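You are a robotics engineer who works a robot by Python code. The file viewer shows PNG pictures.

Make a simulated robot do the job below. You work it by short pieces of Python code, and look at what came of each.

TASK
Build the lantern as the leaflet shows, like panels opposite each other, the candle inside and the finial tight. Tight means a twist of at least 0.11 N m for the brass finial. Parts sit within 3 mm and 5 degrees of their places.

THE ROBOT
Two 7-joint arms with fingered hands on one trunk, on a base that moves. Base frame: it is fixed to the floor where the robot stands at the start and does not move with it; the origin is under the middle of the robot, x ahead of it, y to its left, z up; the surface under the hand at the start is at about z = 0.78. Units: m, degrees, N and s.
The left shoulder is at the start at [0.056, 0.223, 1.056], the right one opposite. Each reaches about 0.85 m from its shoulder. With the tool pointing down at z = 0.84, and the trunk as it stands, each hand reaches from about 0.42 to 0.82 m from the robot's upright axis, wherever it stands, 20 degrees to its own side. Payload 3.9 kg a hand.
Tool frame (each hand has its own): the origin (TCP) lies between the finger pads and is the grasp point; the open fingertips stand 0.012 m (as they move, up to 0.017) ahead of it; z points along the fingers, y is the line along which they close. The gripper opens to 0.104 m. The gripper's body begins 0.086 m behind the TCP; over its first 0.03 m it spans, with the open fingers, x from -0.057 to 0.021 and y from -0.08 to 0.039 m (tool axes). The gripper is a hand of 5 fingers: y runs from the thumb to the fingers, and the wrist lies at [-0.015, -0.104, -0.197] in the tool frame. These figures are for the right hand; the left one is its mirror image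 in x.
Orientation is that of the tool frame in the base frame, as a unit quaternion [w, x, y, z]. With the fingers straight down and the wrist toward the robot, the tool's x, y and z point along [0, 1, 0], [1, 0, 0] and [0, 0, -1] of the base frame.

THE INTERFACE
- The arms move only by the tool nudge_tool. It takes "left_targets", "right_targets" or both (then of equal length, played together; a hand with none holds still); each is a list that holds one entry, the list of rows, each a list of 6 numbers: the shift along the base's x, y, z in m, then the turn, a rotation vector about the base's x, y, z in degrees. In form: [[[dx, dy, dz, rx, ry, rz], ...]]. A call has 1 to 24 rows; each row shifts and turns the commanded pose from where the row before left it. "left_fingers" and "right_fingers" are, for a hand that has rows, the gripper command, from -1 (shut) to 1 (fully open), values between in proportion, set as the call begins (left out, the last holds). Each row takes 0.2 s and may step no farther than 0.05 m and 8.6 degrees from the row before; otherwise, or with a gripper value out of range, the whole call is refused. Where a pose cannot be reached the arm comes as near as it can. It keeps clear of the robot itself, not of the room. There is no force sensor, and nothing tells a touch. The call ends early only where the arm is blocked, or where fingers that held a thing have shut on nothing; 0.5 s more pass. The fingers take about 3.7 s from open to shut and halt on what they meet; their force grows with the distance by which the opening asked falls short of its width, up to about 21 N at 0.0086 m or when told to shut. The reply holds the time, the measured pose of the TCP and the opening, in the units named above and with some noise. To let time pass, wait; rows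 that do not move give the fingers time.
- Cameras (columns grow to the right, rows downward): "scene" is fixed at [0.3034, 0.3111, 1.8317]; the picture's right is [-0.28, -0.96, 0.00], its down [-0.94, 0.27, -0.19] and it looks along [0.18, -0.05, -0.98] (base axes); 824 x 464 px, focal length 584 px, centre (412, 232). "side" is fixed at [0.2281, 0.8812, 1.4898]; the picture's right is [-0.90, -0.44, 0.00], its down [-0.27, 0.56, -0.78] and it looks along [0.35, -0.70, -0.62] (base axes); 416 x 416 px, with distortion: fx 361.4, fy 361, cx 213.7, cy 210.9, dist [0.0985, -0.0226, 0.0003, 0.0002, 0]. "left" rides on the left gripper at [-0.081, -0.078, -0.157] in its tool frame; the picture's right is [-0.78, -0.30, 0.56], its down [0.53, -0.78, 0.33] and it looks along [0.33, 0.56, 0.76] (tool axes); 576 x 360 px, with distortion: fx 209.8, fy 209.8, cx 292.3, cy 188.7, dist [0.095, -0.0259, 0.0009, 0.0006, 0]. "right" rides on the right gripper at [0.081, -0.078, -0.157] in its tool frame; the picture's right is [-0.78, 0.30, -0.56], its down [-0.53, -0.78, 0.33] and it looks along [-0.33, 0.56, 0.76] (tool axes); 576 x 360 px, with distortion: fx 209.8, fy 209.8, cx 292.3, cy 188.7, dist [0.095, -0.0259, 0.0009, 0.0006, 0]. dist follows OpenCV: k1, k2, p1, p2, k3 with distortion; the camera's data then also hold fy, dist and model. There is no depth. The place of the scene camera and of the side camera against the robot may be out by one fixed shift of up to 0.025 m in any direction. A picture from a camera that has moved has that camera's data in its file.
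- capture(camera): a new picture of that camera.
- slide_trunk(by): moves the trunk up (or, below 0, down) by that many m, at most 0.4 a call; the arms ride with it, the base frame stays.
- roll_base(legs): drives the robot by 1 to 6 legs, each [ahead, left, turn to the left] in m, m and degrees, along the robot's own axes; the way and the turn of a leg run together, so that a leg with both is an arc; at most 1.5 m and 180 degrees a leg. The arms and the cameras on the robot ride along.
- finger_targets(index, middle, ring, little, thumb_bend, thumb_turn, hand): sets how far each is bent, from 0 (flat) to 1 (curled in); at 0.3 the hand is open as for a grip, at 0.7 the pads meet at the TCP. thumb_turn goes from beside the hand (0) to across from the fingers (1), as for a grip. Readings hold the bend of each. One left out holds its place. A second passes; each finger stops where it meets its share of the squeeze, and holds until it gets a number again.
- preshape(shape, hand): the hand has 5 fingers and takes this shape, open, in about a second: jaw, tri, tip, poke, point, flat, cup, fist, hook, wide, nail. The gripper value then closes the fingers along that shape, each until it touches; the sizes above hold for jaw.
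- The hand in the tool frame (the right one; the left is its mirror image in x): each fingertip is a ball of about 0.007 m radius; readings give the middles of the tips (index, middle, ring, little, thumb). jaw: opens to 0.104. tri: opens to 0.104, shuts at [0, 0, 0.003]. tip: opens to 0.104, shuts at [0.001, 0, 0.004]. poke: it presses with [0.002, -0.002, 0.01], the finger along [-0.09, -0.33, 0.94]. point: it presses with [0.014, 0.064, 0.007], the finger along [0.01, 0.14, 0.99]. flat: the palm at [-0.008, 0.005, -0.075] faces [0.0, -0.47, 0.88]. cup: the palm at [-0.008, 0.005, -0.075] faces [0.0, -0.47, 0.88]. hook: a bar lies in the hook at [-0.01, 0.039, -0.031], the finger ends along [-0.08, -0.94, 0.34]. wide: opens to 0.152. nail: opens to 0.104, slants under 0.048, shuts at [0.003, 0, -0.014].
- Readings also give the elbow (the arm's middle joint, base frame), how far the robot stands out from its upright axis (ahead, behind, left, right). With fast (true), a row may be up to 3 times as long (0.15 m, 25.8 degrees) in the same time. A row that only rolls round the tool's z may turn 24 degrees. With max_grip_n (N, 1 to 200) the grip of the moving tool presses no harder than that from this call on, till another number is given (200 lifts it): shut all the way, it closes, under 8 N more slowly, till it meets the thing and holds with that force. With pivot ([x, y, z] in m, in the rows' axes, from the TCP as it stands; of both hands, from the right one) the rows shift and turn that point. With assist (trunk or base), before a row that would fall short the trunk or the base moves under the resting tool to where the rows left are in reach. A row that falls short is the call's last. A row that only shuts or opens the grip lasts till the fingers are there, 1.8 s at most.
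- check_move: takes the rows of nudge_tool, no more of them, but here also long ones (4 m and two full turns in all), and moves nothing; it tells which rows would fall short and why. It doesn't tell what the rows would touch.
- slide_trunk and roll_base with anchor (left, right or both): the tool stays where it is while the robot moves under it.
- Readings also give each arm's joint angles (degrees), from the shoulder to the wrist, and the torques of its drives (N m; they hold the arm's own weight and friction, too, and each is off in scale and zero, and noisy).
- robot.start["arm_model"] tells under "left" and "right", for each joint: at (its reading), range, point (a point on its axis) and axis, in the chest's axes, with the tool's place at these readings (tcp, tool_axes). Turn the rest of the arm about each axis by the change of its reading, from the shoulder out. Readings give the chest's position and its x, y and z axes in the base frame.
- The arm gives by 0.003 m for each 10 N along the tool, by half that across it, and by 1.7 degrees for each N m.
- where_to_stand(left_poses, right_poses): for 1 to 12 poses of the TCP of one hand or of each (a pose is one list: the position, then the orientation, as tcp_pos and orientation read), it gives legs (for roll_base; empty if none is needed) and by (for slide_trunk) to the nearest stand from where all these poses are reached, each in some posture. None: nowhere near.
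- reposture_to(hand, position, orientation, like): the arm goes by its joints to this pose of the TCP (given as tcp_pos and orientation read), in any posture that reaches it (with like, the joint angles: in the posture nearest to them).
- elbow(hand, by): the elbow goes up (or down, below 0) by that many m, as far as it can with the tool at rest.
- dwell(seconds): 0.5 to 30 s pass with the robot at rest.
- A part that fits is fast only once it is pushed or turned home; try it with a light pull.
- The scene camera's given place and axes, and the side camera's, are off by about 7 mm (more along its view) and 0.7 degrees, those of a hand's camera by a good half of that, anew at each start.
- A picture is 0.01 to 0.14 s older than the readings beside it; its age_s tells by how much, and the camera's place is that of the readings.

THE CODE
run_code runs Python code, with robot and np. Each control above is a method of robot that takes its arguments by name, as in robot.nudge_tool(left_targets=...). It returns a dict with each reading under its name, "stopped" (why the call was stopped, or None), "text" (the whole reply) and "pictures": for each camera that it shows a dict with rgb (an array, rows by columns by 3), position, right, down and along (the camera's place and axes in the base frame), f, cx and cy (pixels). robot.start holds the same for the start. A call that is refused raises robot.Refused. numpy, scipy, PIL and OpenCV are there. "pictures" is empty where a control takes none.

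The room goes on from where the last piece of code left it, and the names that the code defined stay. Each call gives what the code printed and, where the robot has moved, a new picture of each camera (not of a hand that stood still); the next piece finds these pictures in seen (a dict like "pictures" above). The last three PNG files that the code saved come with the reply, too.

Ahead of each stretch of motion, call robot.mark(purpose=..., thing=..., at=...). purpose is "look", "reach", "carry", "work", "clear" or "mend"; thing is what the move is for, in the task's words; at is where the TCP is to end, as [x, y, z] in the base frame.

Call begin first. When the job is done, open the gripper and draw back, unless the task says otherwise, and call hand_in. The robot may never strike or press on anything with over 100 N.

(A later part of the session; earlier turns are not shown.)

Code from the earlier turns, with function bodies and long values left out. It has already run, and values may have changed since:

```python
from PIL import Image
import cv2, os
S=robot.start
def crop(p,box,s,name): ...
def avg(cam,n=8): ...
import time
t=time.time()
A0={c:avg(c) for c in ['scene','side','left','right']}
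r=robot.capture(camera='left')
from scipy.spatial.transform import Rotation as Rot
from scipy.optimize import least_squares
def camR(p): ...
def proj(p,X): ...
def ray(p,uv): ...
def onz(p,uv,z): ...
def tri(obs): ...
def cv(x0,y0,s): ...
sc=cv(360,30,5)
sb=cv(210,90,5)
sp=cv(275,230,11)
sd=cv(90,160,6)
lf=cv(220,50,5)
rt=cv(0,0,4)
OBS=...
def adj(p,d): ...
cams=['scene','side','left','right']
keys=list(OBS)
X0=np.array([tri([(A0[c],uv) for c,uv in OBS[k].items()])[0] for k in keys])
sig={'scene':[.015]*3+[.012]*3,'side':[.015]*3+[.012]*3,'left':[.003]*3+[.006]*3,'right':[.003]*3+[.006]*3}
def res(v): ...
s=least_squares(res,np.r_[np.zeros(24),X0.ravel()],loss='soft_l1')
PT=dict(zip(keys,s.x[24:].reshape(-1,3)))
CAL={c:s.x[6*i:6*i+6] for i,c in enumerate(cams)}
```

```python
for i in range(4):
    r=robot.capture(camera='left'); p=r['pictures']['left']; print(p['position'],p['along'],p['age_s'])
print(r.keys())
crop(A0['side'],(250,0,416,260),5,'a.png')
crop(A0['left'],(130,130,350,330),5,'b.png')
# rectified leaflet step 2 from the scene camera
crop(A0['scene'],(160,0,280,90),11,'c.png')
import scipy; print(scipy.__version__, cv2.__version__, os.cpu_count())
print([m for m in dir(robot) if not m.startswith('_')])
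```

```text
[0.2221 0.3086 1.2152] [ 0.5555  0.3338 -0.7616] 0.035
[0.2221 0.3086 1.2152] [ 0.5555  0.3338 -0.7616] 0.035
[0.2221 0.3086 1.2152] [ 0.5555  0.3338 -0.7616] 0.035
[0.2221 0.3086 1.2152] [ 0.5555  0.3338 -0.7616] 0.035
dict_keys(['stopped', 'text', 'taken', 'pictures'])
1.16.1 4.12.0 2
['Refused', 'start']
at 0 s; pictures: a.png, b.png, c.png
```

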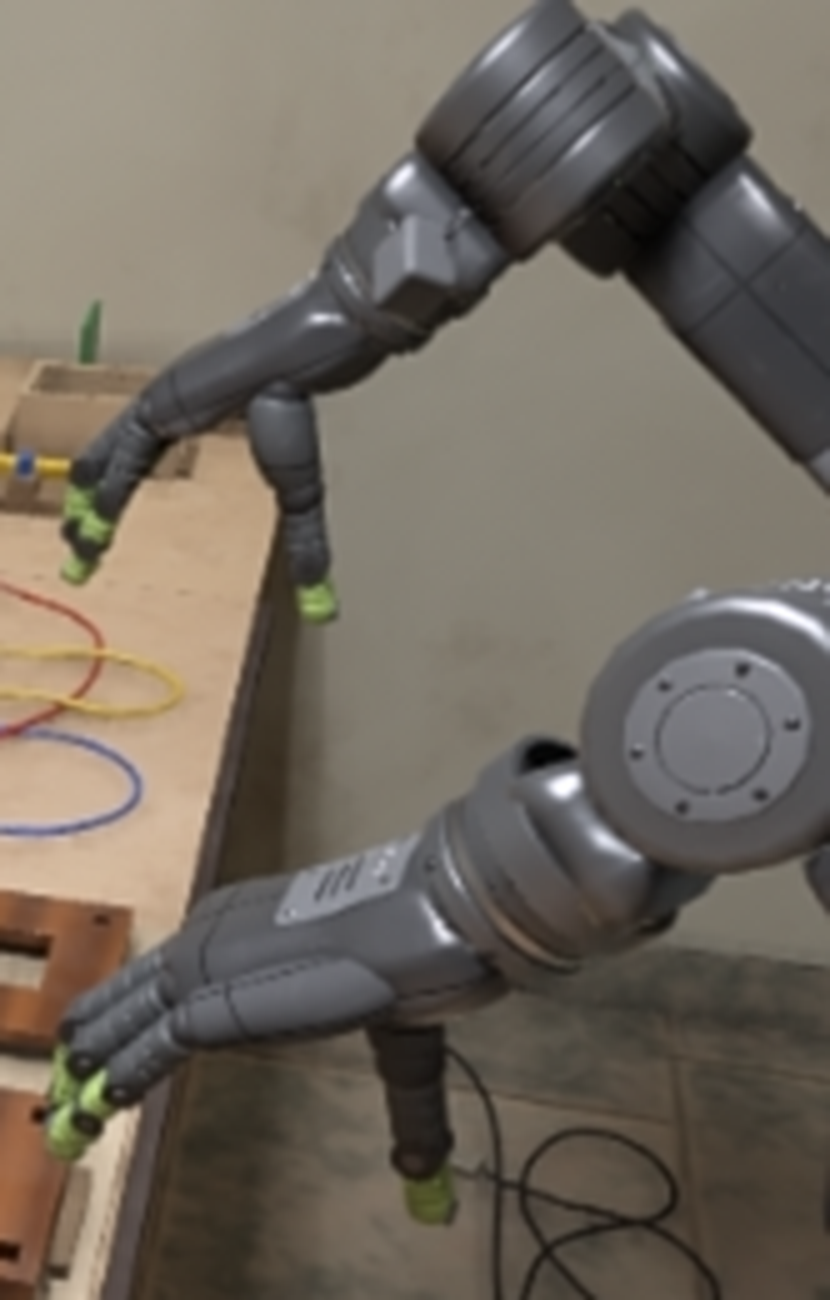

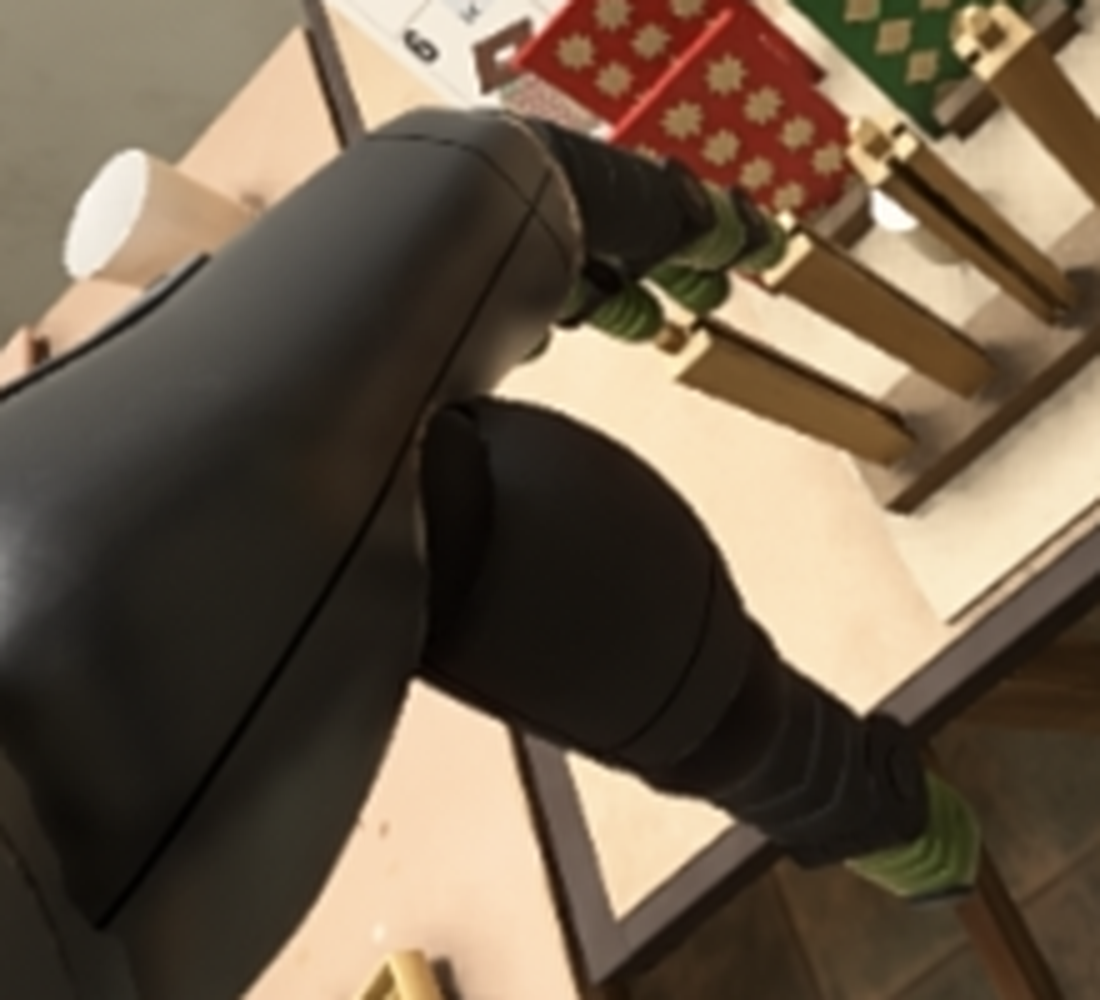

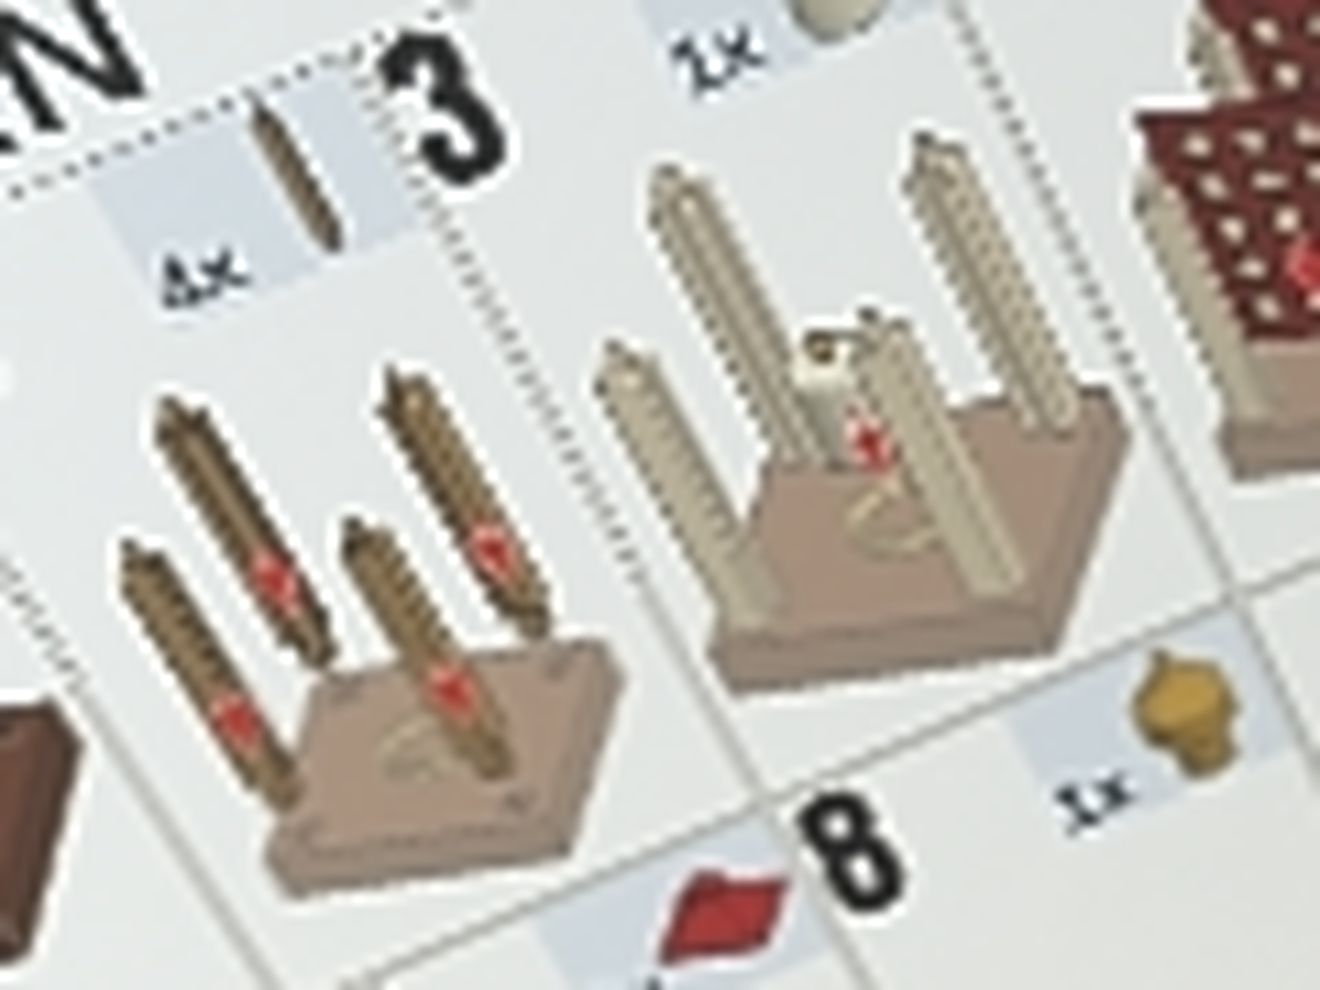

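```python
from scipy import ndimage as ndi
from scipy.spatial import ConvexHull
from PIL import ImageDraw
def Rz(a): return Rot.from_euler('z',a,degrees=True).as_matrix()
def RV(v): return Rot.from_rotvec(v,degrees=True).as_matrix()
def q2R(q): return Rot.from_quat([q[1],q[2],q[3],q[0]]).as_matrix()
def R2q(R): q=Rot.from_matrix(R).as_quat(); return [q[3],q[0],q[1],q[2]]
SQ=np.array([[1,1],[-1,1],[-1,-1],[1,-1]])*0.5
def sq(a,b,z,c=(0,0)): return np.c_[SQ*[a,b]+c,np.full(4,z)]
def box(a,b,z0,z1,c=(0,0),a1=None,b1=None): return np.r_[sq(a,b,z0,c),sq(a if a1 is None else a1,b if b1 is None else b1,z1,c)]
def circ(r,z,n=24): t=np.arange(n)*2*np.pi/n; return np.c_[r*np.cos(t),r*np.sin(t),np.full(n,z)]
EB=[(0,1),(1,2),(2,3),(3,0)]; ET=[(4,5),(5,6),(6,7),(7,4)]; EV=[(0,4),(1,5),(2,6),(3,7)]
def loop(n,o=0): return [(o+i,o+(i+1)%n) for i in range(n)]
# shapes: list of (vertices, edges, solid?)
def sh_base(P):
    L=[(box(P['bs'],P['bs'],-P['bt'],0),ET+EV,True)]
    for c in SQ*P['hp']: L.append((sq(P['hs'],P['hs'],0,c),EB,False))
    return L
def sh_rack(P): return [(box(P['ra'],P['rb'],-P['rt'],0),ET+EV+EB,True)]
def sh_post(P): return [(box(P['pw'],P['pw'],-P['pl'],0),ET+EV+EB,True),(box(.008,.008,0,.012),[],True)]
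def sh_panel(P): return [(box(P['nt'],P['nw'],-P['nh'],0),ET+EV,True)]
def sh_panelr(P): return sh_panel(P)+[(box(.03,.085,-P['nh'],-P['nh']+.025),[],True)]
def sh_top(P):
    L=[(box(P['ts'],P['ts'],-P['tt'],0),ET+EV,True),(sq(P['tc'],P['tc'],0),EB,False)]
    for c in SQ*P['hp']: L.append((sq(P['th'],P['th'],0,c),EB,False))
    return L
def sh_roof(P): return [(box(P['fs'],P['fs'],0,P['fh'],a1=P['fk'],b1=P['fk']),EB+EV,True),(box(P['fk'],P['fk'],P['fh'],P['fh2']),ET+EV+EB,True)]
def sh_candle(P): return [(np.r_[circ(P['cr'],0),circ(P['cr'],-P['ch'])],loop(24),True)]
SH=dict(base=sh_base,rack=sh_rack,post=sh_post,panel=sh_panel,panelr=sh_panelr,top=sh_top,roof=sh_roof,candle=sh_candle)
P=dict(bs=.149,bt=.024,hp=.112,hs=.0125,ra=.04,rb=.19,rt=.018,pw=.021,pl=.15,nt=.005,nw=.0995,nh=.148,ts=.149,tt=.01,tc=.056,th=.008,fs=.091,fh=.028,fk=.024,fh2=.045,cr=.018,ch=.05)
SG={k:.004 for k in P}; P0=dict(P); KIND={}; HELD={}
DOF=['x','y','z','a','b','g']
def setobj(n,kind,pos,yaw,tilt=(0,0),st=0.05,held=None,sp=.02,sg=10):
    KIND[n]=kind; HELD[n]=held
    for d,v,s in zip(DOF,list(pos)+list(tilt)+[yaw],[sp]*3+[st,st,sg]): P[n+'.'+d]=P0[n+'.'+d]=float(v); SG[n+'.'+d]=s
def opose(n,P_=None,V=None):
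    Q=P_ or P
    t=np.array([Q[n+'.x'],Q[n+'.y'],Q[n+'.z']]); R=Rz(Q[n+'.g'])@RV([Q[n+'.a'],Q[n+'.b'],0])
    if HELD[n] and V is not None:
        tp,Rh=V['hands'][HELD[n]]; return tp+Rh@t,Rh@R
    return t,R
def geom(n,Q,V):
    t,R=opose(n,Q,V); return [(v@R.T+t,e,s) for v,e,s in SH[KIND[n]](Q)]
for c in cams:
    for i in range(6): P[f'{c}.{i}']=CAL[c][i]; P0[f'{c}.{i}']=0; SG[f'{c}.{i}']=sig[c][i]
def vcam(V,Q=None):
    Q=Q or P; return adj(V['p'],np.array([Q[f"{V['cam']}.{i}"] for i in range(6)]))
# hand frame H: x = tool y (thumb->fingers), y = tool x, z = -tool z ; identity at start
T2H=np.array([[0,1,0],[1,0,0],[0,0,-1.]])
def capsules(r):
    L=[]
    for h,m in (('left',-1),('right',1)):
        t=np.array(r[h+'_tcp_pos']); R=q2R(r[h+'_orientation']); W=lambda v:t+R@(np.array(v)*[m,1,1])
        ft=np.array(r[h+'_fingertips'])*[m,1,1]
        for i,x in enumerate([.012,-.008,-.028,-.046]):
            k=np.array([x,.028,-.07]); mid=(k+ft[i])/2+[0,.012,0]
            L+= [(W(k),W(mid),.012),(W(mid),W(ft[i]),.010)]
        k=np.array([0,-.025,-.08]); mid=(k+ft[4])/2+[0,-.008,0]
        L+=[(W(k),W(mid),.02),(W(mid),W(ft[4]),.012)]
        for x in (0.002,-.035): L.append((W([x,.02,-.08]),W([x*.6-.006,-.04,-.12]),.024))
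        L.append((W([-.015,-.05,-.13]),W([-.015,-.104,-.197]),.045))
        L.append((W([-.015,-.104,-.197]),np.array(r[h+'_elbow']),.06))
        L.append((W([.085,-.085,-.167]),W([.085,-.085,-.168]),.028,h)); L.append((W([.085,-.085,-.167]),W([0,-.085,-.167]),.014,h))
    return L
def visible(X,V,solids):
    C=vcam(V)['position']; D=C-X; ok=np.ones(len(X),bool); Ln=np.linalg.norm(D,axis=1)
    for eq in solids:
        n=eq[:,:3]; d=eq[:,3]+0.00015; a=X@n.T+d; b=D@n.T
        with np.errstate(all='ignore'): t=-a/b
        t0=np.max(np.where(b<0,t,0),1); t1=np.min(np.where(b>0,t,1),1); ok&=~(t1>np.maximum(t0,0))
    for cp in V['caps']:
        if len(cp)>3 and cp[3]==V['cam']: continue
        a,b,rad=cp[:3]
        for s in np.linspace(0,1,max(2,int(np.linalg.norm(b-a)/rad*2.5))):
            c=a+(b-a)*s; t=np.clip(np.sum((c-X)*D,1)/Ln**2,0,1); ok&=np.linalg.norm(X+D*t[:,None]-c,axis=1)>rad
    return ok
def samples(V,names,step=2.0,margin=1.2):
    cam=vcam(V); G={n:geom(n,P,V) for n in V['objs']}
    solids=[ConvexHull(v).equations for n in G for v,e,s in G[n] if s]; out={}
    H,W=V['p']['rgb'].shape[:2]
    for n in names:
        if n not in G: continue
        o=0; rows=[]; allv=np.concatenate([g[0] for g in G[n]])
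        cc=(allv-cam['position'])@camR(cam).T
        if cc[:,2].min()<0.02: continue
        uv=proj(cam,allv)
        for v,E,s in G[n]:
            for i,j in E:
                L=np.linalg.norm(uv[o+i]-uv[o+j])
                if len(E)>=20: ts=[.5]
                elif L<2*margin+.5: continue
                else:
                    k=min(60,max(1,int((L-2*margin)/step))); ts=(margin+(np.arange(k)+.5)/k*(L-2*margin))/L
                rows+=[(o+i,o+j,t) for t in ts]
            o+=len(v)
        if not rows: continue
        rows=np.array(rows); I=rows[:,0].astype(int); J=rows[:,1].astype(int); T=rows[:,2:3]
        X=allv[I]*(1-T)+allv[J]*T; u=proj(cam,X); tg=proj(cam,X+(allv[J]-allv[I])*.01)-u; tg/=np.linalg.norm(tg,axis=1)[:,None]
        cc=(X-cam['position'])@camR(cam).T
        ok=visible(X,V,solids)&(u[:,0]>4)&(u[:,0]<W-4)&(u[:,1]>4)&(u[:,1]<H-4)&(np.hypot(cc[:,0],cc[:,1])/cc[:,2]<1.6)
        out[n]=dict(I=I[ok],J=J[ok],T=T[ok],u=u[ok],tg=tg[ok])
    return out
def measure(V,names,rng=2.0,thr=7):
    im=V['p'].get('fl'); im=V['p']['rgb'].astype(float) if im is None else im; M=[]
    SS=samples(V,V['objs'])
    if not SS: return M
    AU=np.concatenate([s['u'] for s in SS.values()]); AT=np.concatenate([s['tg'] for s in SS.values()])
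    for n,s in SS.items():
        if n not in names or not len(s['u']): continue
        u,tg=s['u'],s['tg']; nr=np.c_[-tg[:,1],tg[:,0]]; ds=np.arange(-rng-1,rng+1.01,.25)
        dd=AU[None]-u[:,None]; dn=np.abs(np.sum(dd*nr[:,None],2)); dt=np.abs(np.sum(dd*tg[:,None],2))
        near=((dn>.45)&(dn<(2.6 if V['cam']=='right' else 1.9))&(dt<1.3)&(np.abs(tg@AT.T)>.9)).any(1)
        pr=0
        for w in (-.8,0,.8):
            q=u[:,None]+nr[:,None]*ds[None,:,None]+tg[:,None]*w
            pr=pr+np.stack([ndi.map_coordinates(im[...,c],[q[...,1]-.5,q[...,0]-.5],order=1,mode='nearest') for c in range(3)],-1)/3
        g=np.linalg.norm(ndi.gaussian_filter1d(pr,1.8,axis=1,order=1,mode='nearest'),axis=2)*4
        pk=(g[:,1:-1]>=g[:,:-2])&(g[:,1:-1]>g[:,2:])&(np.abs(ds[1:-1])<=rng)
        scr=np.where(pk,np.sqrt(g[:,1:-1])*np.exp(-.5*(ds[1:-1]/(rng*.7))**2)*(g[:,1:-1]>thr),0); k=scr.argmax(1)+1; ar=np.arange(len(k))
        a,b,c=g[ar,k-1],g[ar,k],g[ar,k+1]; off=ds[k]+.25*.5*(a-c)/(a-2*b+c-1e-9); ok=(scr.max(1)>0)&~near
        if ok.sum()==0: continue
        ut=u+nr*off[:,None]
        M.append(dict(V=V,n=n,I=s['I'][ok],J=s['J'][ok],T=s['T'][ok],nr=nr[ok],ut=ut[ok],w=np.clip(b[ok]/30,.3,1)))
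    return M
def resid(M,Q):
    r=[]; cc={}; gg={}
    for m in M:
        V=m['V']; 
        if id(V) not in cc: cc[id(V)]=vcam(V,Q)
        key=(m['n'],id(V) if HELD[m['n']] else 0)
        if key not in gg: gg[key]=np.concatenate([g[0] for g in geom(m['n'],Q,V)])
        v=gg[key]; X=v[m['I']]*(1-m['T'])+v[m['J']]*m['T']
        r.append(np.sum((proj(cc[id(V)],X)-m['ut'])*m['nr'],1))
    return r
def fit(views,names,free,rngs=(2.5,1.5,1.2),verbose=True,spx=0.6):
    sg=np.array([SG[k] for k in free]); p0=np.array([P0[k] for k in free])
    for rng in rngs:
        M=[m for V in views for m in measure(V,names,rng)]
        w0=np.concatenate([m['w'] for m in M]); offs=np.cumsum([0]+[len(m['w']) for m in M])
        r0=resid(M,P); J=np.zeros((offs[-1],len(free)))
        for j,k in enumerate(free):
            pre=k.split('.')[0]; idx=[i for i,m in enumerate(M) if '.' not in k or m['n']==pre or m['V']['cam']==pre]
            Q=dict(P); Q[k]+=sg[j]*1e-3
            for i,rr in zip(idx,resid([M[i] for i in idx],Q)): J[offs[i]:offs[i+1],j]=(rr-r0[i])/1e-3
        r=np.concatenate(r0); x=(np.array([P[k] for k in free])-p0)/sg; d=np.zeros(len(free))
        for it in range(12):
            e=r+J@d; c=max(.3,rng*.6*.7**it); w=w0/(1+(e/c)**2)/spx**2
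            A=J.T@(J*w[:,None])+np.eye(len(free)); d=-np.linalg.solve(A,J.T@(w*r)+x)
        for j,k in enumerate(free): P[k]+=d[j]*sg[j]
    sdv=dict(zip(free,np.sqrt(np.diag(np.linalg.inv(A)))*sg)); e=np.concatenate(resid(M,P))
    if verbose:
        print('n',len(e),'med|e|',round(float(np.median(np.abs(e))),3))
        grp={}
        for k in free: grp.setdefault(k.split('.')[0] if '.' in k else 'dims',[]).append(k)
        for g_,ks in grp.items():
            f=lambda k:1 if k[-2:] in('.a','.b','.g') else 1000
            print(g_,' '.join(f"{k.split('.')[-1]}={P[k]*f(k):.2f}({sdv[k]*f(k):.2f})" for k in ks))
    return M
def overlay(V,box_,s,name,M=None,pts=None,names=None):
    im=Image.fromarray(V['p']['rgb']).crop(box_); im=im.resize((int(im.width*s),int(im.height*s)),Image.BICUBIC); d=ImageDraw.Draw(im)
    def dot(u,c,r=1): x,y=(u-np.array(box_[:2]))*s; d.ellipse([x-r,y-r,x+r,y+r],fill=c)
    for n,sm in samples(V,V['objs'] if names is None else names,step=1.5,margin=0.2).items():
        for u in sm['u']: dot(u,(0,255,255))
    if pts is not None:
        for u in proj(vcam(V),np.array(pts)): dot(u,(255,0,255),3)
    if name: im.save(name)
    return im
TH=11.0
setobj('base','base',[.5052,.2017,.81],TH)
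for i in (1,2,3,4): setobj(f'p{i}','post',list(PT[f'p{i}'][:2])+[.958],TH,st=.3)
setobj('rack','rack',[.4364,.400,.804],TH)
for n in ('g1','g2','r1','r2'): setobj(n,'panelr',(PT[n+'L']+PT[n+'R'])/2,TH,st=.7); SG[n+'.a']=.05
setobj('top','top',[.5452,-.0055,.806],TH)
setobj('roof','roof',[.6615,.2336,.794],43)
setobj('candle','candle',[.5154,.4091,.836],0,sg=.01)
WORLD=['base','rack','p1','p2','p3','p4','g1','g2','r1','r2','top','roof','candle']
V0={c:dict(cam=c,p=A0[c],objs=list(WORLD),caps=capsules(S),hands={}) for c in cams}
def dofs(*ns): return [n+'.'+d for n in ns for d in DOF]
def camd(*cs): return [f'{c}.{i}' for c in cs for i in range(6)]
DIMS=[k for k in P if '.' not in k]
t=time.time()
M=fit(list(V0.values()),WORLD,dofs(*WORLD)+DIMS,rngs=(2.5,2,1.5),verbose=False)
M=fit(list(V0.values()),WORLD,dofs(*WORLD)+DIMS+camd(*cams),rngs=(1.5,1.2,1.2)); print(time.time()-t)
overlay(V0['scene'],(210,90,590,320),4,'a.png'); overlay(V0['left'],(220,0,576,250),4,'b.png'); overlay(V0['side'],(90,160,300,350),6,'c.png')
```

```text
n 3167 med|e| 0.092
base x=504.24(2.43) y=200.87(2.17) z=813.48(3.37) a=-0.00(0.05) b=-0.01(0.05) g=10.72(0.22)
rack x=436.54(2.28) y=399.30(2.30) z=806.63(3.42) a=0.00(0.05) b=-0.00(0.05) g=10.71(0.24)
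p1 x=422.87(2.29) y=469.96(2.53) z=956.59(2.71) a=0.03(0.16) b=-0.05(0.19) g=16.32(1.31)
p2 x=431.31(2.26) y=422.61(2.36) z=957.08(2.74) a=0.04(0.17) b=-0.10(0.21) g=13.96(1.15)
p3 x=440.04(2.26) y=375.70(2.23) z=957.35(2.72) a=-0.08(0.18) b=-0.11(0.24) g=12.24(1.76)
p4 x=448.95(2.21) y=328.65(2.12) z=957.45(2.65) a=-0.14(0.12) b=-0.06(0.17) g=9.57(0.77)
g1 x=583.64(2.75) y=347.90(2.32) z=933.91(3.10) a=0.01(0.05) b=1.67(0.31) g=10.68(0.31)
g2 x=676.57(3.22) y=365.43(2.51) z=934.26(3.05) a=0.00(0.05) b=1.26(0.40) g=10.67(0.33)
r1 x=561.50(2.73) y=465.72(2.63) z=933.47(2.85) a=0.00(0.05) b=1.47(0.37) g=10.59(0.31)
r2 x=654.20(3.23) y=483.11(2.82) z=934.59(3.26) a=0.01(0.05) b=1.22(0.45) g=10.69(0.33)
top x=543.02(2.74) y=-4.89(2.83) z=809.72(3.44) a=-0.01(0.05) b=-0.00(0.05) g=10.63(0.23)
roof x=659.25(3.12) y=233.00(2.38) z=798.57(3.50) a=0.00(0.05) b=-0.00(0.05) g=42.89(0.28)
candle x=515.27(2.53) y=408.36(2.40) z=833.14(3.29) a=0.00(0.05) b=-0.00(0.05) g=0.00(0.01)
dims bs=149.52(1.02) bt=24.00(4.00) hp=111.73(0.79) hs=13.71(0.25) ra=43.85(0.38) rb=189.45(1.32) rt=22.36(0.52) pw=19.61(0.17) pl=149.03(1.33) nt=4.23(0.13) nw=99.86(0.70) nh=148.00(4.00) ts=149.48(1.03) tt=10.00(4.00) tc=59.96(0.46) th=8.95(0.45) fs=91.89(0.66) fh=31.07(0.69) fk=26.27(0.40) fh2=44.51(0.58) cr=19.11(0.21) ch=50.00(4.00)
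scene 0=-2.56(2.59) 1=13.09(2.67) 2=-9.71(4.67) 3=0.04(2.03) 4=2.68(1.89) 5=-0.12(3.60)
side 0=3.60(3.53) 1=14.57(2.96) 2=0.15(5.00) 3=-1.14(1.99) 4=-9.15(3.25) 5=3.16(3.05)
left 0=3.11(2.02) 1=-1.09(2.11) 2=-0.74(2.01) 3=-0.79(2.49) 4=2.72(1.94) 5=-0.75(2.91)
right 0=-1.52(2.19) 1=-3.07(2.04) 2=-0.51(1.98) 3=-1.30(2.69) 4=4.67(2.20) 5=2.92(3.01)
5.180850028991699
at 0 s; pictures: a.png, b.png, c.png
```

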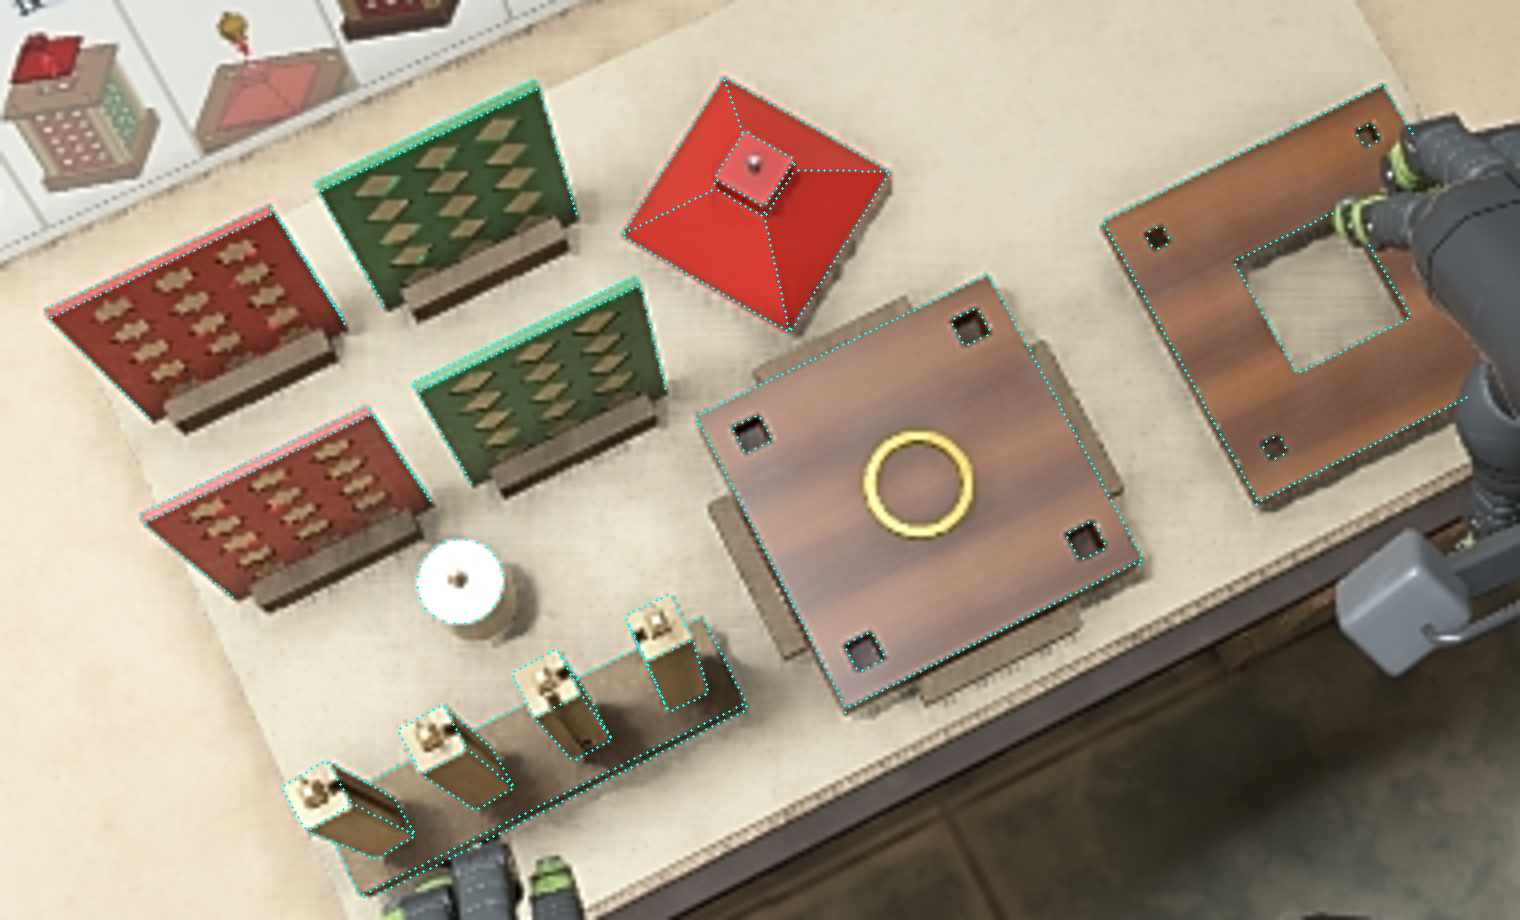

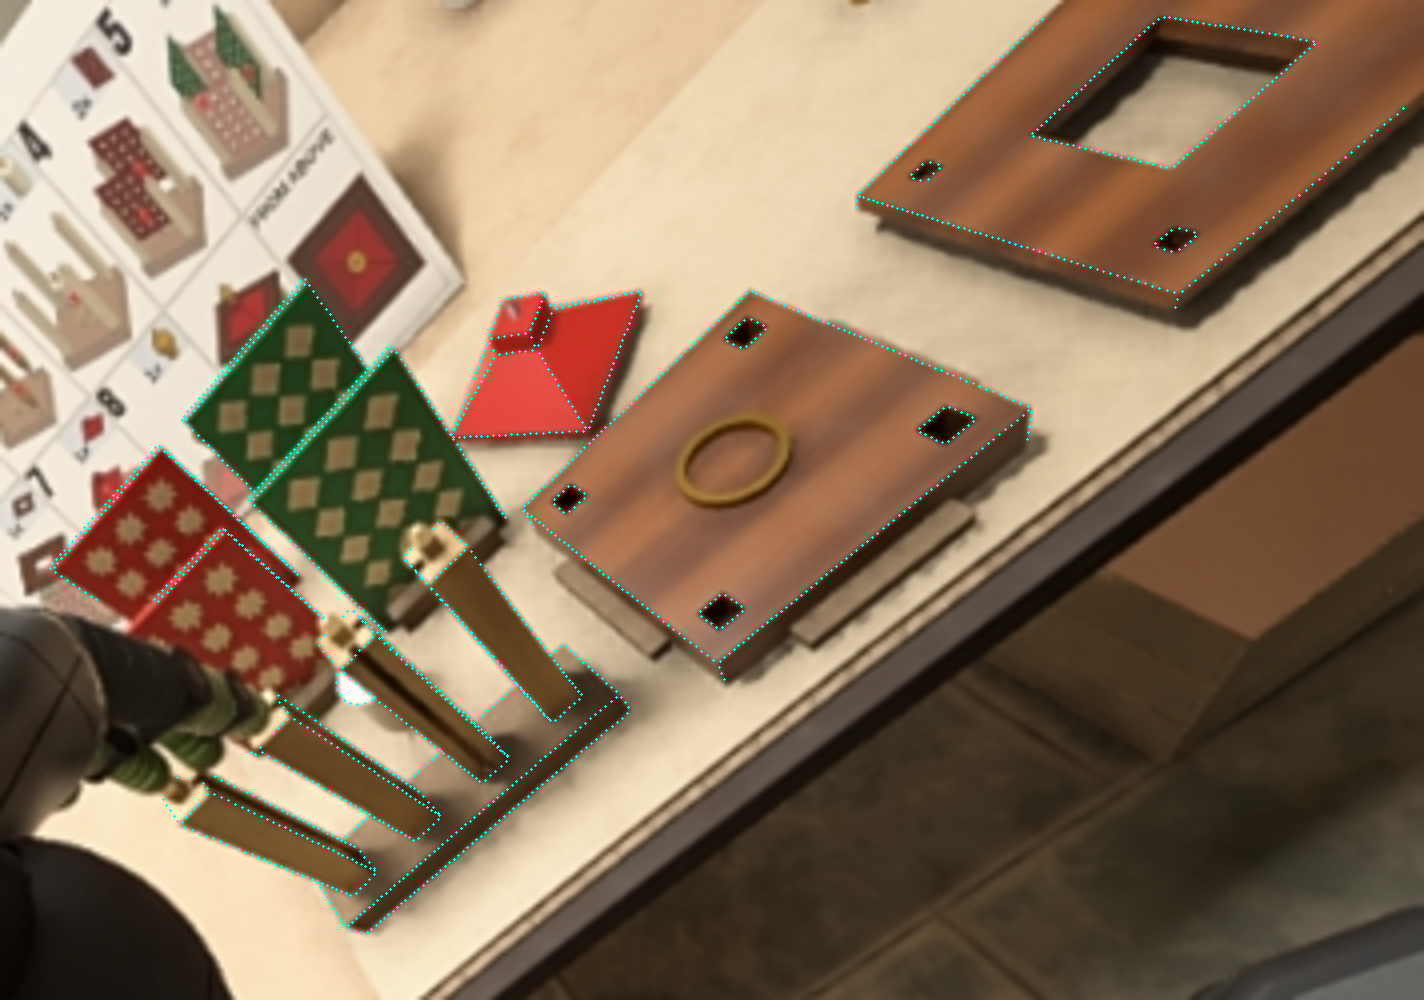

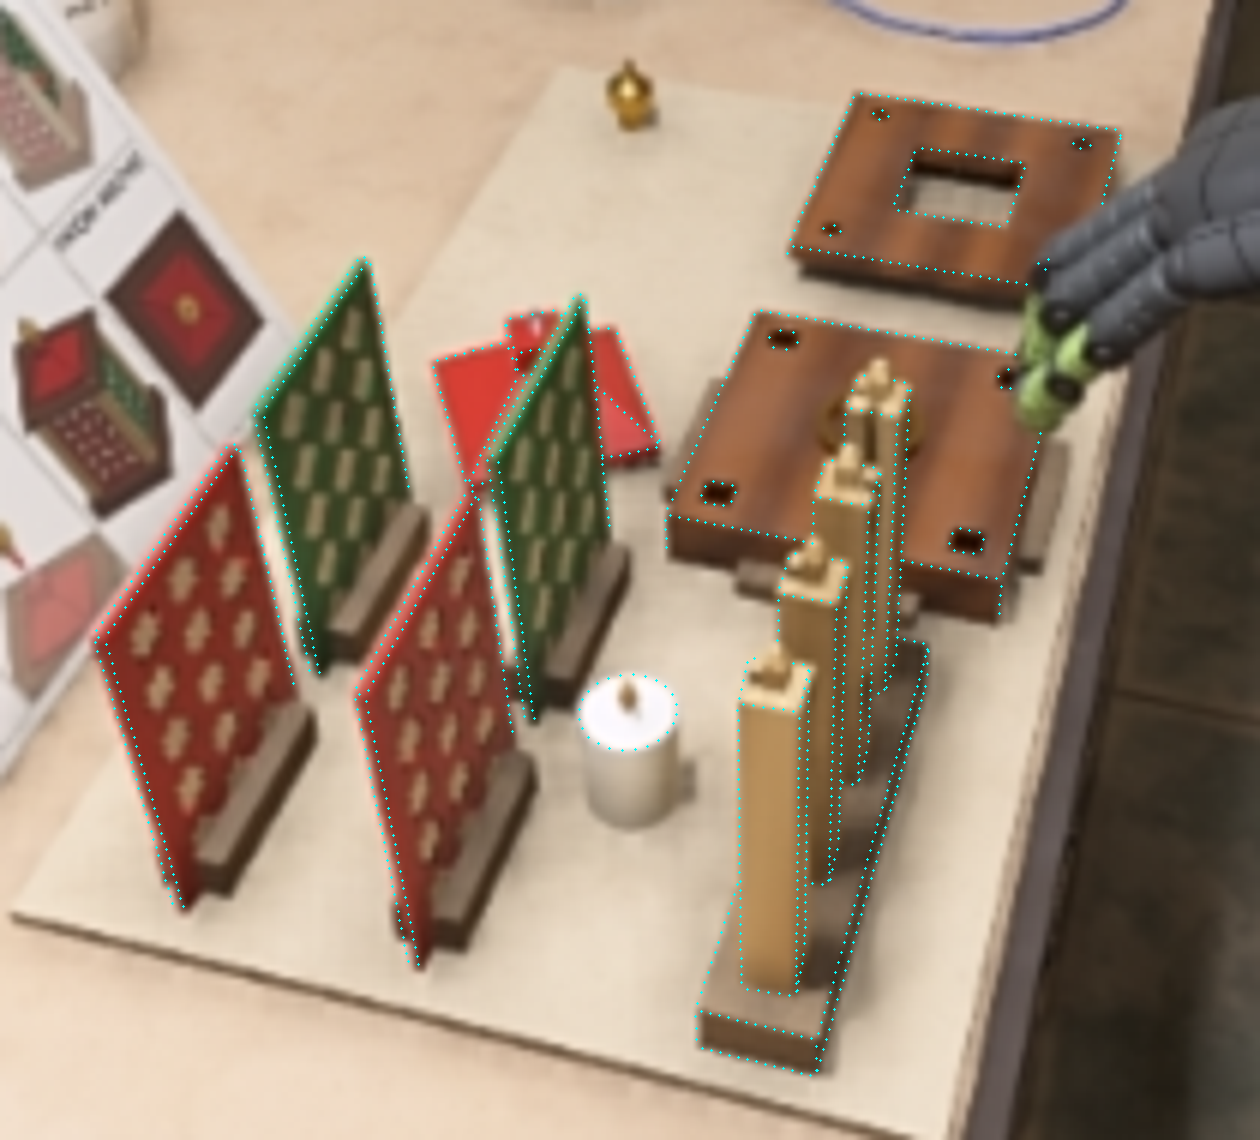

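```python
TH=10.7
def W(u,v,z): 
    p=Rz(P['base.g'])@np.array([u,v,0.])+[P['base.x'],P['base.y'],0]; p[2]=z; return p
def toW(X): 
    q=Rz(P['base.g']).T@(np.array(X)-[P['base.x'],P['base.y'],0]); return q
for n in WORLD: print(n,toW(opose(n)[0]))
CMD={h:(np.array(S[h+'_tcp_pos']),np.eye(3)) for h in ('left','right')}
def chk(h,poses,start=None):
    p,R=start or CMD[h]; rows=[]
    for q,Q in poses:
        Q=Rz(Q) if np.isscalar(Q) else Q
        rows.append([float(x) for x in np.r_[np.array(q)-p,Rot.from_matrix(Q@R.T).as_rotvec(degrees=True)]]); p,R=np.array(q),Q
    r=robot.check_move(**{h+'_targets':[rows]}); print(r['text']); return r
r=chk('left',[(W(-.03,.28,1.02),TH),(W(-.03,.28,.94),TH),(W(-.03,.28,1.02),TH),(W(.056,.056,1.02),TH-90),(W(.056,.056,.94),TH-90),(W(-.03,.23,.94),TH),(W(-.056,.056,.94),TH),(W(.056,-.056,.94),TH-90),(W(-.056,-.056,.94),TH),(W(-.056,0,1.13),TH),(W(.056,0,1.13),TH),(W(0,-.056,1.13),TH-90),(W(0,.056,1.13),TH-90),(W(.2,.25,.92),TH),(W(.05,.2,.82),TH),(W(0,0,.85),TH)])
print(r.keys())
r=chk('right',[(W(0,-.32,.95),TH+45),(W(0,-.21,.81),TH),(W(0,0,1.0),TH),(W(0,0,1.0),TH+90),(W(0,0,1.0),TH+135),(W(0,0,1.0),TH+170)])
r=chk('right',[(W(0,-.32,.95),TH+90),(W(0,-.26,.81),TH+90),(W(0,-.16,.81),TH+90),(W(0,0.05,1.0),TH+90),([.659,.233,.84],43),([.748,-.01,.81],43)])
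```

```text
base [0.     0.     0.8135]
rack [-0.0296  0.2076  0.8066]
p1 [-0.0299  0.2795  0.9566]
p2 [-0.0304  0.2314  0.9571]
p3 [-0.0306  0.1837  0.9574]
p4 [-0.0306  0.1358  0.9575]
g1 [0.1054 0.1297 0.9339]
g2 [0.1999 0.1296 0.9343]
r1 [0.1055 0.2496 0.9335]
r2 [0.1998 0.2494 0.9346]
top [-0.0002 -0.2094  0.8097]
roof [0.1583 0.0027 0.7986]
candle [0.0494 0.2018 0.8331]
every row is in reach
left fingertips at the last pose, as now bent (base frame): [[0.563, 0.205, 0.848], [0.561, 0.222, 0.847], [0.559, 0.238, 0.851], [0.553, 0.253, 0.87], [0.447, 0.189, 0.849]]
dict_keys(['stopped', 'text', 'every row is in reach', 'left fingertips at the last pose, as now bent (base frame)', 'pictures'])
right hand would fall short: row 1, 4, 5, 6 (row 1: joint 7 at its end (1 is at the shoulder); short by 0.029 m and 6.0 degrees; no clear posture reaches the last pose from here; it does with the base 0.141 m ahead and 0.141 to the left; with assist the robot looks for a place from which the rows are in reach)
right fingertips at the last pose, as now bent (base frame): [[0.446, 0.193, 0.998], [0.444, 0.21, 0.997], [0.444, 0.227, 1.001], [0.446, 0.242, 1.02], [0.562, 0.201, 0.999]]
right hand would fall short: row 1, 2, 3, 4, 5, 6 (row 1: joint 7 at its end (1 is at the shoulder); short by 0.114 m and 42.0 degrees; the last pose is in reach with the trunk moved by -0.15 m; with assist the robot looks for a place from which the rows are in reach)
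right fingertips at the last pose, as now bent (base frame): [[0.786, 0.033, 0.808], [0.798, 0.022, 0.807], [0.809, 0.009, 0.811], [0.818, -0.003, 0.83], [0.704, -0.051, 0.809]]
at 0 s; pictures: scene, side
```

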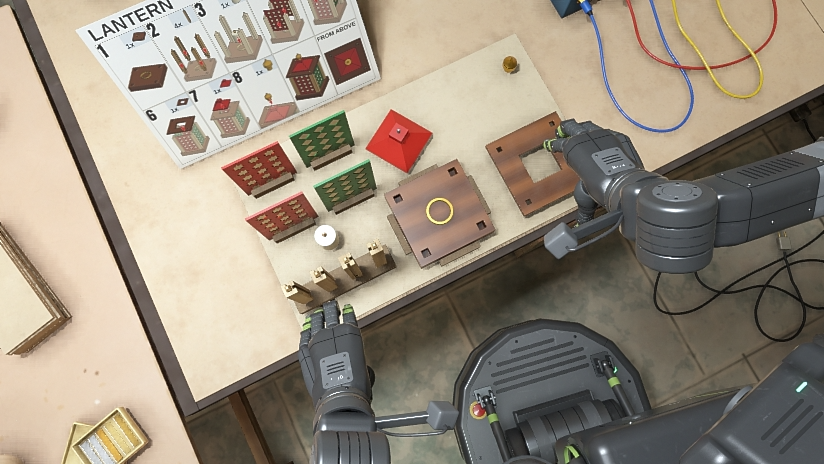

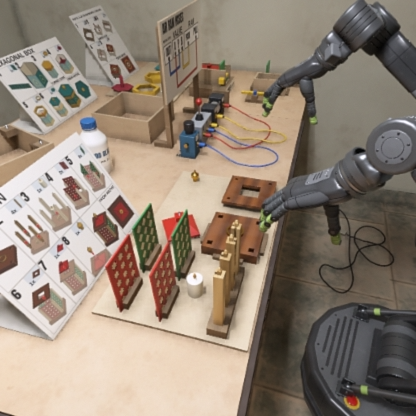

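```python
AM=S['arm_model']
def fk(h,q,r=S,allp=False):
    m=AM[h]; R=np.eye(3); t=np.zeros(3); pts=[]
    for i in range(7):
        a=np.array(m['axis'][i]); a=a/np.linalg.norm(a); p=np.array(m['point'][i]); pts.append(R@p+t)
        Ri=RV(a*(q[i]-m['at'][i])); t=t+R@(p-Ri@p); R=R@Ri
    C=np.array(r['chest axes']).T; c=np.array(r['chest position'])
    out=(c+C@(R@np.array(m['tcp'])+t), C@R@np.array(m['tool_axes']).T@T2H)
    return out+([c+C@p for p in pts],) if allp else out
def ik(h,p,R,q0,r=S):
    rg=np.array(AM[h]['range']); lo,hi=rg[:,0]+2,rg[:,1]-2
    def f(q):
        a,B=fk(h,q,r); return np.r_[(a-p)*1000,Rot.from_matrix(B@R.T).as_rotvec(degrees=True)*3,(q-q0)*.003]
    s=least_squares(f,np.clip(q0,lo+.1,hi-.1),bounds=(lo,hi),max_nfev=60); return s.x,np.linalg.norm(s.fun[:6])
for h in ('left','right'):
    for sgn in (1,-1):
        q=np.array(S[h+'_joint angles'])
        for y in range(0,200,25):
            q,e=ik(h,W(0,0,1.03),Rz(sgn*y),q); print(h,sgn*y,np.round(q),round(e,1),np.round(fk(h,q,allp=True)[2][3],2))
            if e>5: break
```

```text
left 0 [-12. 145.  34. 112. 104. -48.  59.] 0.0 [0.17 0.4  1.3 ]
left 25 [-22. 145.  48. 111.  94. -72.  89.] 0.0 [0.21 0.4  1.28]
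left 50 [ -42.  145.   72.  105.   87. -103.  111.] 0.0 [0.28 0.4  1.23]
left 75 [ -48.  145.   78.  100.   90. -113.  131.] 22.0 [0.29 0.39 1.21]
left 0 [-12. 145.  34. 112. 104. -48.  59.] 0.0 [0.17 0.4  1.3 ]
left -25 [-19. 134.  42. 109. 113. -47.  24.] 0.0 [0.18 0.45 1.26]
left -50 [-30. 129.  53. 101. 127. -54. -13.] 0.0 [0.2  0.47 1.22]
left -75 [-41. 130.  63.  90. 139. -67. -44.] 0.0 [0.23 0.46 1.19]
left -100 [-48. 136.  69.  78. 146. -84. -69.] 0.0 [0.27 0.44 1.18]
left -125 [ -53.  144.   73.   66.  148. -101.  -91.] 0.0 [0.3  0.4  1.18]
left -150 [ -60.  145.   86.   66.  138. -113. -106.] 18.4 [0.32 0.39 1.15]
right 0 [ 125.  -17.  -90.   62. -101.   88. -101.] 0.0 [ 0.33 -0.11  1.19]
right 25 [ 122.  -10.  -86.   69. -100.   77. -122.] 0.0 [ 0.35 -0.15  1.18]
right 50 [ 117.   -6.  -82.   69.  -92.   69. -152.] 0.0 [ 0.36 -0.17  1.16]
right 75 [ 112.   -3.  -77.   72.  -90.   67. -170.] 28.2 [ 0.37 -0.19  1.13]
right 0 [ 125.  -17.  -90.   62. -101.   88. -101.] 0.0 [ 0.33 -0.11  1.19]
right -25 [ 126.  -21.  -90.   57. -101.   98.  -81.] 16.8 [ 0.32 -0.09  1.19]
at 0 s; pictures: none, as the robot has not moved
```

```python
LAST=S; LOG=[]; VIEWS=list(V0.values()); OBJS=list(WORLD); MOUNT={'left':[],'right':[]}
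def asR(Q): return Rz(Q) if np.isscalar(Q) else np.array(Q)
def path(h,wps,step=.035,astep=7.0,n=None,rnd=.02,ease=True):
    p0,R0=CMD[h]; ps=[p0]; Rs=[R0]
    for p,Q in wps: ps.append(np.array(p,float)); Rs.append(Rs[-1] if Q is None else asR(Q))
    X=[]; 
    for i in range(len(ps)-1):
        rv=Rot.from_matrix(Rs[i+1]@Rs[i].T).as_rotvec(degrees=True); L=max(np.linalg.norm(ps[i+1]-ps[i])/step,np.linalg.norm(rv)/astep,1e-3)
        for t in np.linspace(0,1,max(2,int(L*60)),endpoint=False): X.append(np.r_[ps[i]+(ps[i+1]-ps[i])*t,(RV(rv*t)@Rs[i]).ravel()])
    X.append(np.r_[ps[-1],Rs[-1].ravel()]); X=np.array(X); k=int(rnd/step*60)
    if len(ps)>2 and k>0:
        X=np.r_[np.repeat(X[:1],k,0),X,np.repeat(X[-1:],k,0)]; X=ndi.uniform_filter1d(X,2*k+1,axis=0,mode='nearest')
    RR=Rot.from_matrix(X[:,3:].reshape(-1,3,3)); d=np.maximum(np.linalg.norm(np.diff(X[:,:3],axis=0),axis=1)/step,np.degrees((RR[1:]*RR[:-1].inv()).magnitude())/astep)
    s=np.r_[0,np.cumsum(d+1e-9)]
    def prof(n):
        w=np.ones(n)
        if ease and n>=3: w[0]=.55; w[-1]=.4
        if ease and n>=6: w[-2]=.8
        return w
    if n is None:
        n=1
        while prof(n).sum()<s[-1]-1e-3: n+=1
    w=prof(n); ss=np.cumsum(w)/w.sum()*s[-1]; Y=np.stack([np.interp(ss,s,X[:,j]) for j in range(12)],1)
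    rows=[]; p,R=p0,R0
    for y in Y:
        Q=Rot.from_matrix(y[3:].reshape(3,3)).as_matrix(); rows.append([float(x) for x in np.r_[y[:3]-p,Rot.from_matrix(Q@R.T).as_rotvec(degrees=True)]]); p,R=y[:3],Q
    return rows,(ps[-1],Rs[-1])
def hp(h,r=None):
    r=r or LAST; return np.array(r[h+'_tcp_pos']),q2R(r[h+'_orientation'])@T2H
def gv(gap): return float(np.clip(gap/0.104*2-1,-1,1))
def note(r,hs):
    global LAST
    LAST=r; LOG.append(r)
    if r['stopped']: print('STOPPED',r['stopped'],r['text'])
    for h in hs:
        p,R=hp(h); print(h,'t',r['time_s'],'W',toW(p),'err mm',np.round((p-CMD[h][0])*1000,1),'deg',np.round(Rot.from_matrix(R@CMD[h][1].T).as_rotvec(degrees=True),2),'gap',r[h+'_finger_gap'],'q',r[h+'_joint angles'],'tq',r[h+'_joint torques'])
    return r
def go(h,wps,g=None,extra={},**kw):
    rows,end=path(h,wps,**kw); a={h+'_targets':[rows]}
    if g is not None: a[h+'_fingers']=g
    r=robot.nudge_tool(**a,**extra); CMD[h]=end; return note(r,[h])
def grip(h,g,n=1,**extra):
    r=robot.nudge_tool(**{h+'_targets':[[[0.]*6]*n],h+'_fingers':g},**extra); note(r,[h]); print(r[h+'_bend'],r[h+'_fingertips']); return r
def mark(purpose,thing,at): robot.mark(purpose=purpose,thing=thing,at=[round(float(x),4) for x in at])
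def look(cs=cams,n=3):
    out={}; ps={c:avg(c,1 if c in('scene','side') else n) for c in cs}; hands={h:hp(h) for h in ('left','right')}
    for c in cs: out[c]=dict(cam=c,p=ps[c],objs=list(OBJS),caps=capsules(LAST),hands=hands,r=LAST,cmd=dict(CMD))
    return out
tl=W(-.030,.277,1.0); tr=W(.05,-.33,.95)
mark('reach','post',tl)
r=robot.preshape(shape='tri',hand='left'); print(r['text'])
rl,el=path('left',[(W(-.04,.275,1.035),TH),(tl,TH)],n=12); rr,er=path('right',[(tr,TH)],n=12)
r=robot.nudge_tool(left_targets=[rl],right_targets=[rr],left_fingers=gv(.05)); CMD['left']=el; CMD['right']=er
note(r,['left','right']); print(r['text'],r['pictures'].keys())
V1=look()
```

```text
time_s: 0.9
left_tcp_pos: [0.2988, 0.3896, 1.059]
left_orientation: [0.001, 0.708, 0.706, 0.0]
left_finger_gap: 0.1021
left_shape: tri
left_bend: [0.31, 0.3, 0.92, 0.92, 0.3, 0.97]
left_fingertips: [[-0.0082, 0.0587, 0.0031], [0.0084, 0.0595, 0.0036], [0.0249, -0.0079, -0.0501], [0.0352, -0.0097, -0.0554], [0.0004, -0.0596, 0.0018]]
left_joint angles: [65.9, 122.2, -22.2, 129.9, 114.4, -71.7, 24.2]
left_joint torques: [0.44, 6.47, 6.52, -3.94, -0.19, 0.56, -0.01]
left_elbow: [-0.0754, 0.502, 1.1627]
right_tcp_pos: [0.4321, 0.0611, 1.1124]
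right_orientation: [0.0, 0.707, 0.707, -0.002]
right_finger_gap: 0.1037
right_shape: jaw
right_bend: [0.3, 0.3, 0.3, 0.3, 0.3, 0.97]
right_fingertips: [[0.0057, 0.0582, 0.0032], [-0.0107, 0.0595, 0.0029], [-0.0282, 0.0587, 0.0001], [-0.043, 0.0574, -0.0192], [0.0002, -0.059, 0.0016]]
right_joint angles: [133.8, 8.4, -80.0, 94.2, -91.6, 99.8, -94.5]
right_joint torques: [13.52, 2.35, 4.93, -3.87, -0.79, 0.01, 0.02]
right_elbow: [0.3253, -0.2514, 1.2429]
trunk travel left (down, up): [-0.179, 0.212]
robot x, y, heading: [0.0027, 0.0004, -0.0]
stands out: [0.508, 0.423, 0.584, 0.307]
chest position: [0.0171, 0.0019, 1.0615]
chest axes: [[0.9871, -0.0003, -0.1602], [0.0, 1.0, -0.002], [0.1602, 0.002, 0.9871]]
left t 4.5 W [-0.0289  0.2754  1.0011] err mm [ 1.4 -1.4  1.1] deg [-0.18  0.15  0.01] gap 0.0499 q [36.1, 109.0, -12.5, 113.1, 93.3, -64.9, 31.8] tq [5.94, 12.37, 9.11, -2.03, -0.2, 0.45, 0.05]
right t 4.5 W [ 0.0493 -0.3309  0.9503] err mm [-0.5 -1.   0.3] deg [-0.32 -0.03  0.01] gap 0.1037 q [112.1, 34.1, -91.9, 90.4, -106.9, 69.9, -130.5] tq [17.57, -1.15, 6.64, -1.76, -0.51, -0.42, -0.02]
time_s: 4.5
left_tcp_pos: [0.4246, 0.4661, 1.0011]
left_orientation: [0.0, 0.638, 0.77, -0.002]
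left_finger_gap: 0.0499
left_shape: tri
left_bend: [0.51, 0.51, 0.95, 0.96, 0.5, 1.0]
left_fingertips: [[-0.0074, 0.0319, 0.0038], [0.0088, 0.032, 0.0035], [0.0251, -0.0071, -0.0548], [0.0361, -0.007, -0.0619], [-0.0005, -0.0322, 0.0033]]
left_joint angles: [36.1, 109.0, -12.5, 113.1, 93.3, -64.9, 31.8]
left_joint torques: [5.94, 12.37, 9.11, -2.03, -0.2, 0.45, 0.05]
left_elbow: [0.0248, 0.5374, 1.1565]
right_tcp_pos: [0.6142, -0.1151, 0.9503]
right_orientation: [0.002, 0.638, 0.77, -0.002]
right_finger_gap: 0.1037
right_shape: jaw
right_bend: [0.3, 0.3, 0.3, 0.3, 0.3, 0.97]
right_fingertips: [[0.0057, 0.0582, 0.0032], [-0.0107, 0.0595, 0.0029], [-0.0282, 0.0587, 0.0001], [-0.043, 0.0574, -0.0192], [0.0002, -0.059, 0.0016]]
right_joint angles: [112.1, 34.1, -91.9, 90.4, -106.9, 69.9, -130.5]
right_joint torques: [17.57, -1.15, 6.64, -1.76, -0.51, -0.42, -0.02]
right_elbow: [0.3332, -0.3895, 1.1169]
left joints allow a turn about the tool's z of: [90.0, -170.0]
right joints allow a turn about the tool's z of: [120.0, -30.0]
trunk travel left (down, up): [-0.179, 0.212]
robot x, y, heading: [0.0027, 0.0004, -0.0]
stands out: [0.693, 0.423, 0.607, 0.456]
chest position: [0.018, 0.001, 1.0609]
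chest axes: [[0.9868, -0.0002, -0.1621], [0.0, 1.0, -0.0013], [0.1621, 0.0012, 0.9868]] dict_keys([])
at 4 s; pictures: scene, right, left, side
```

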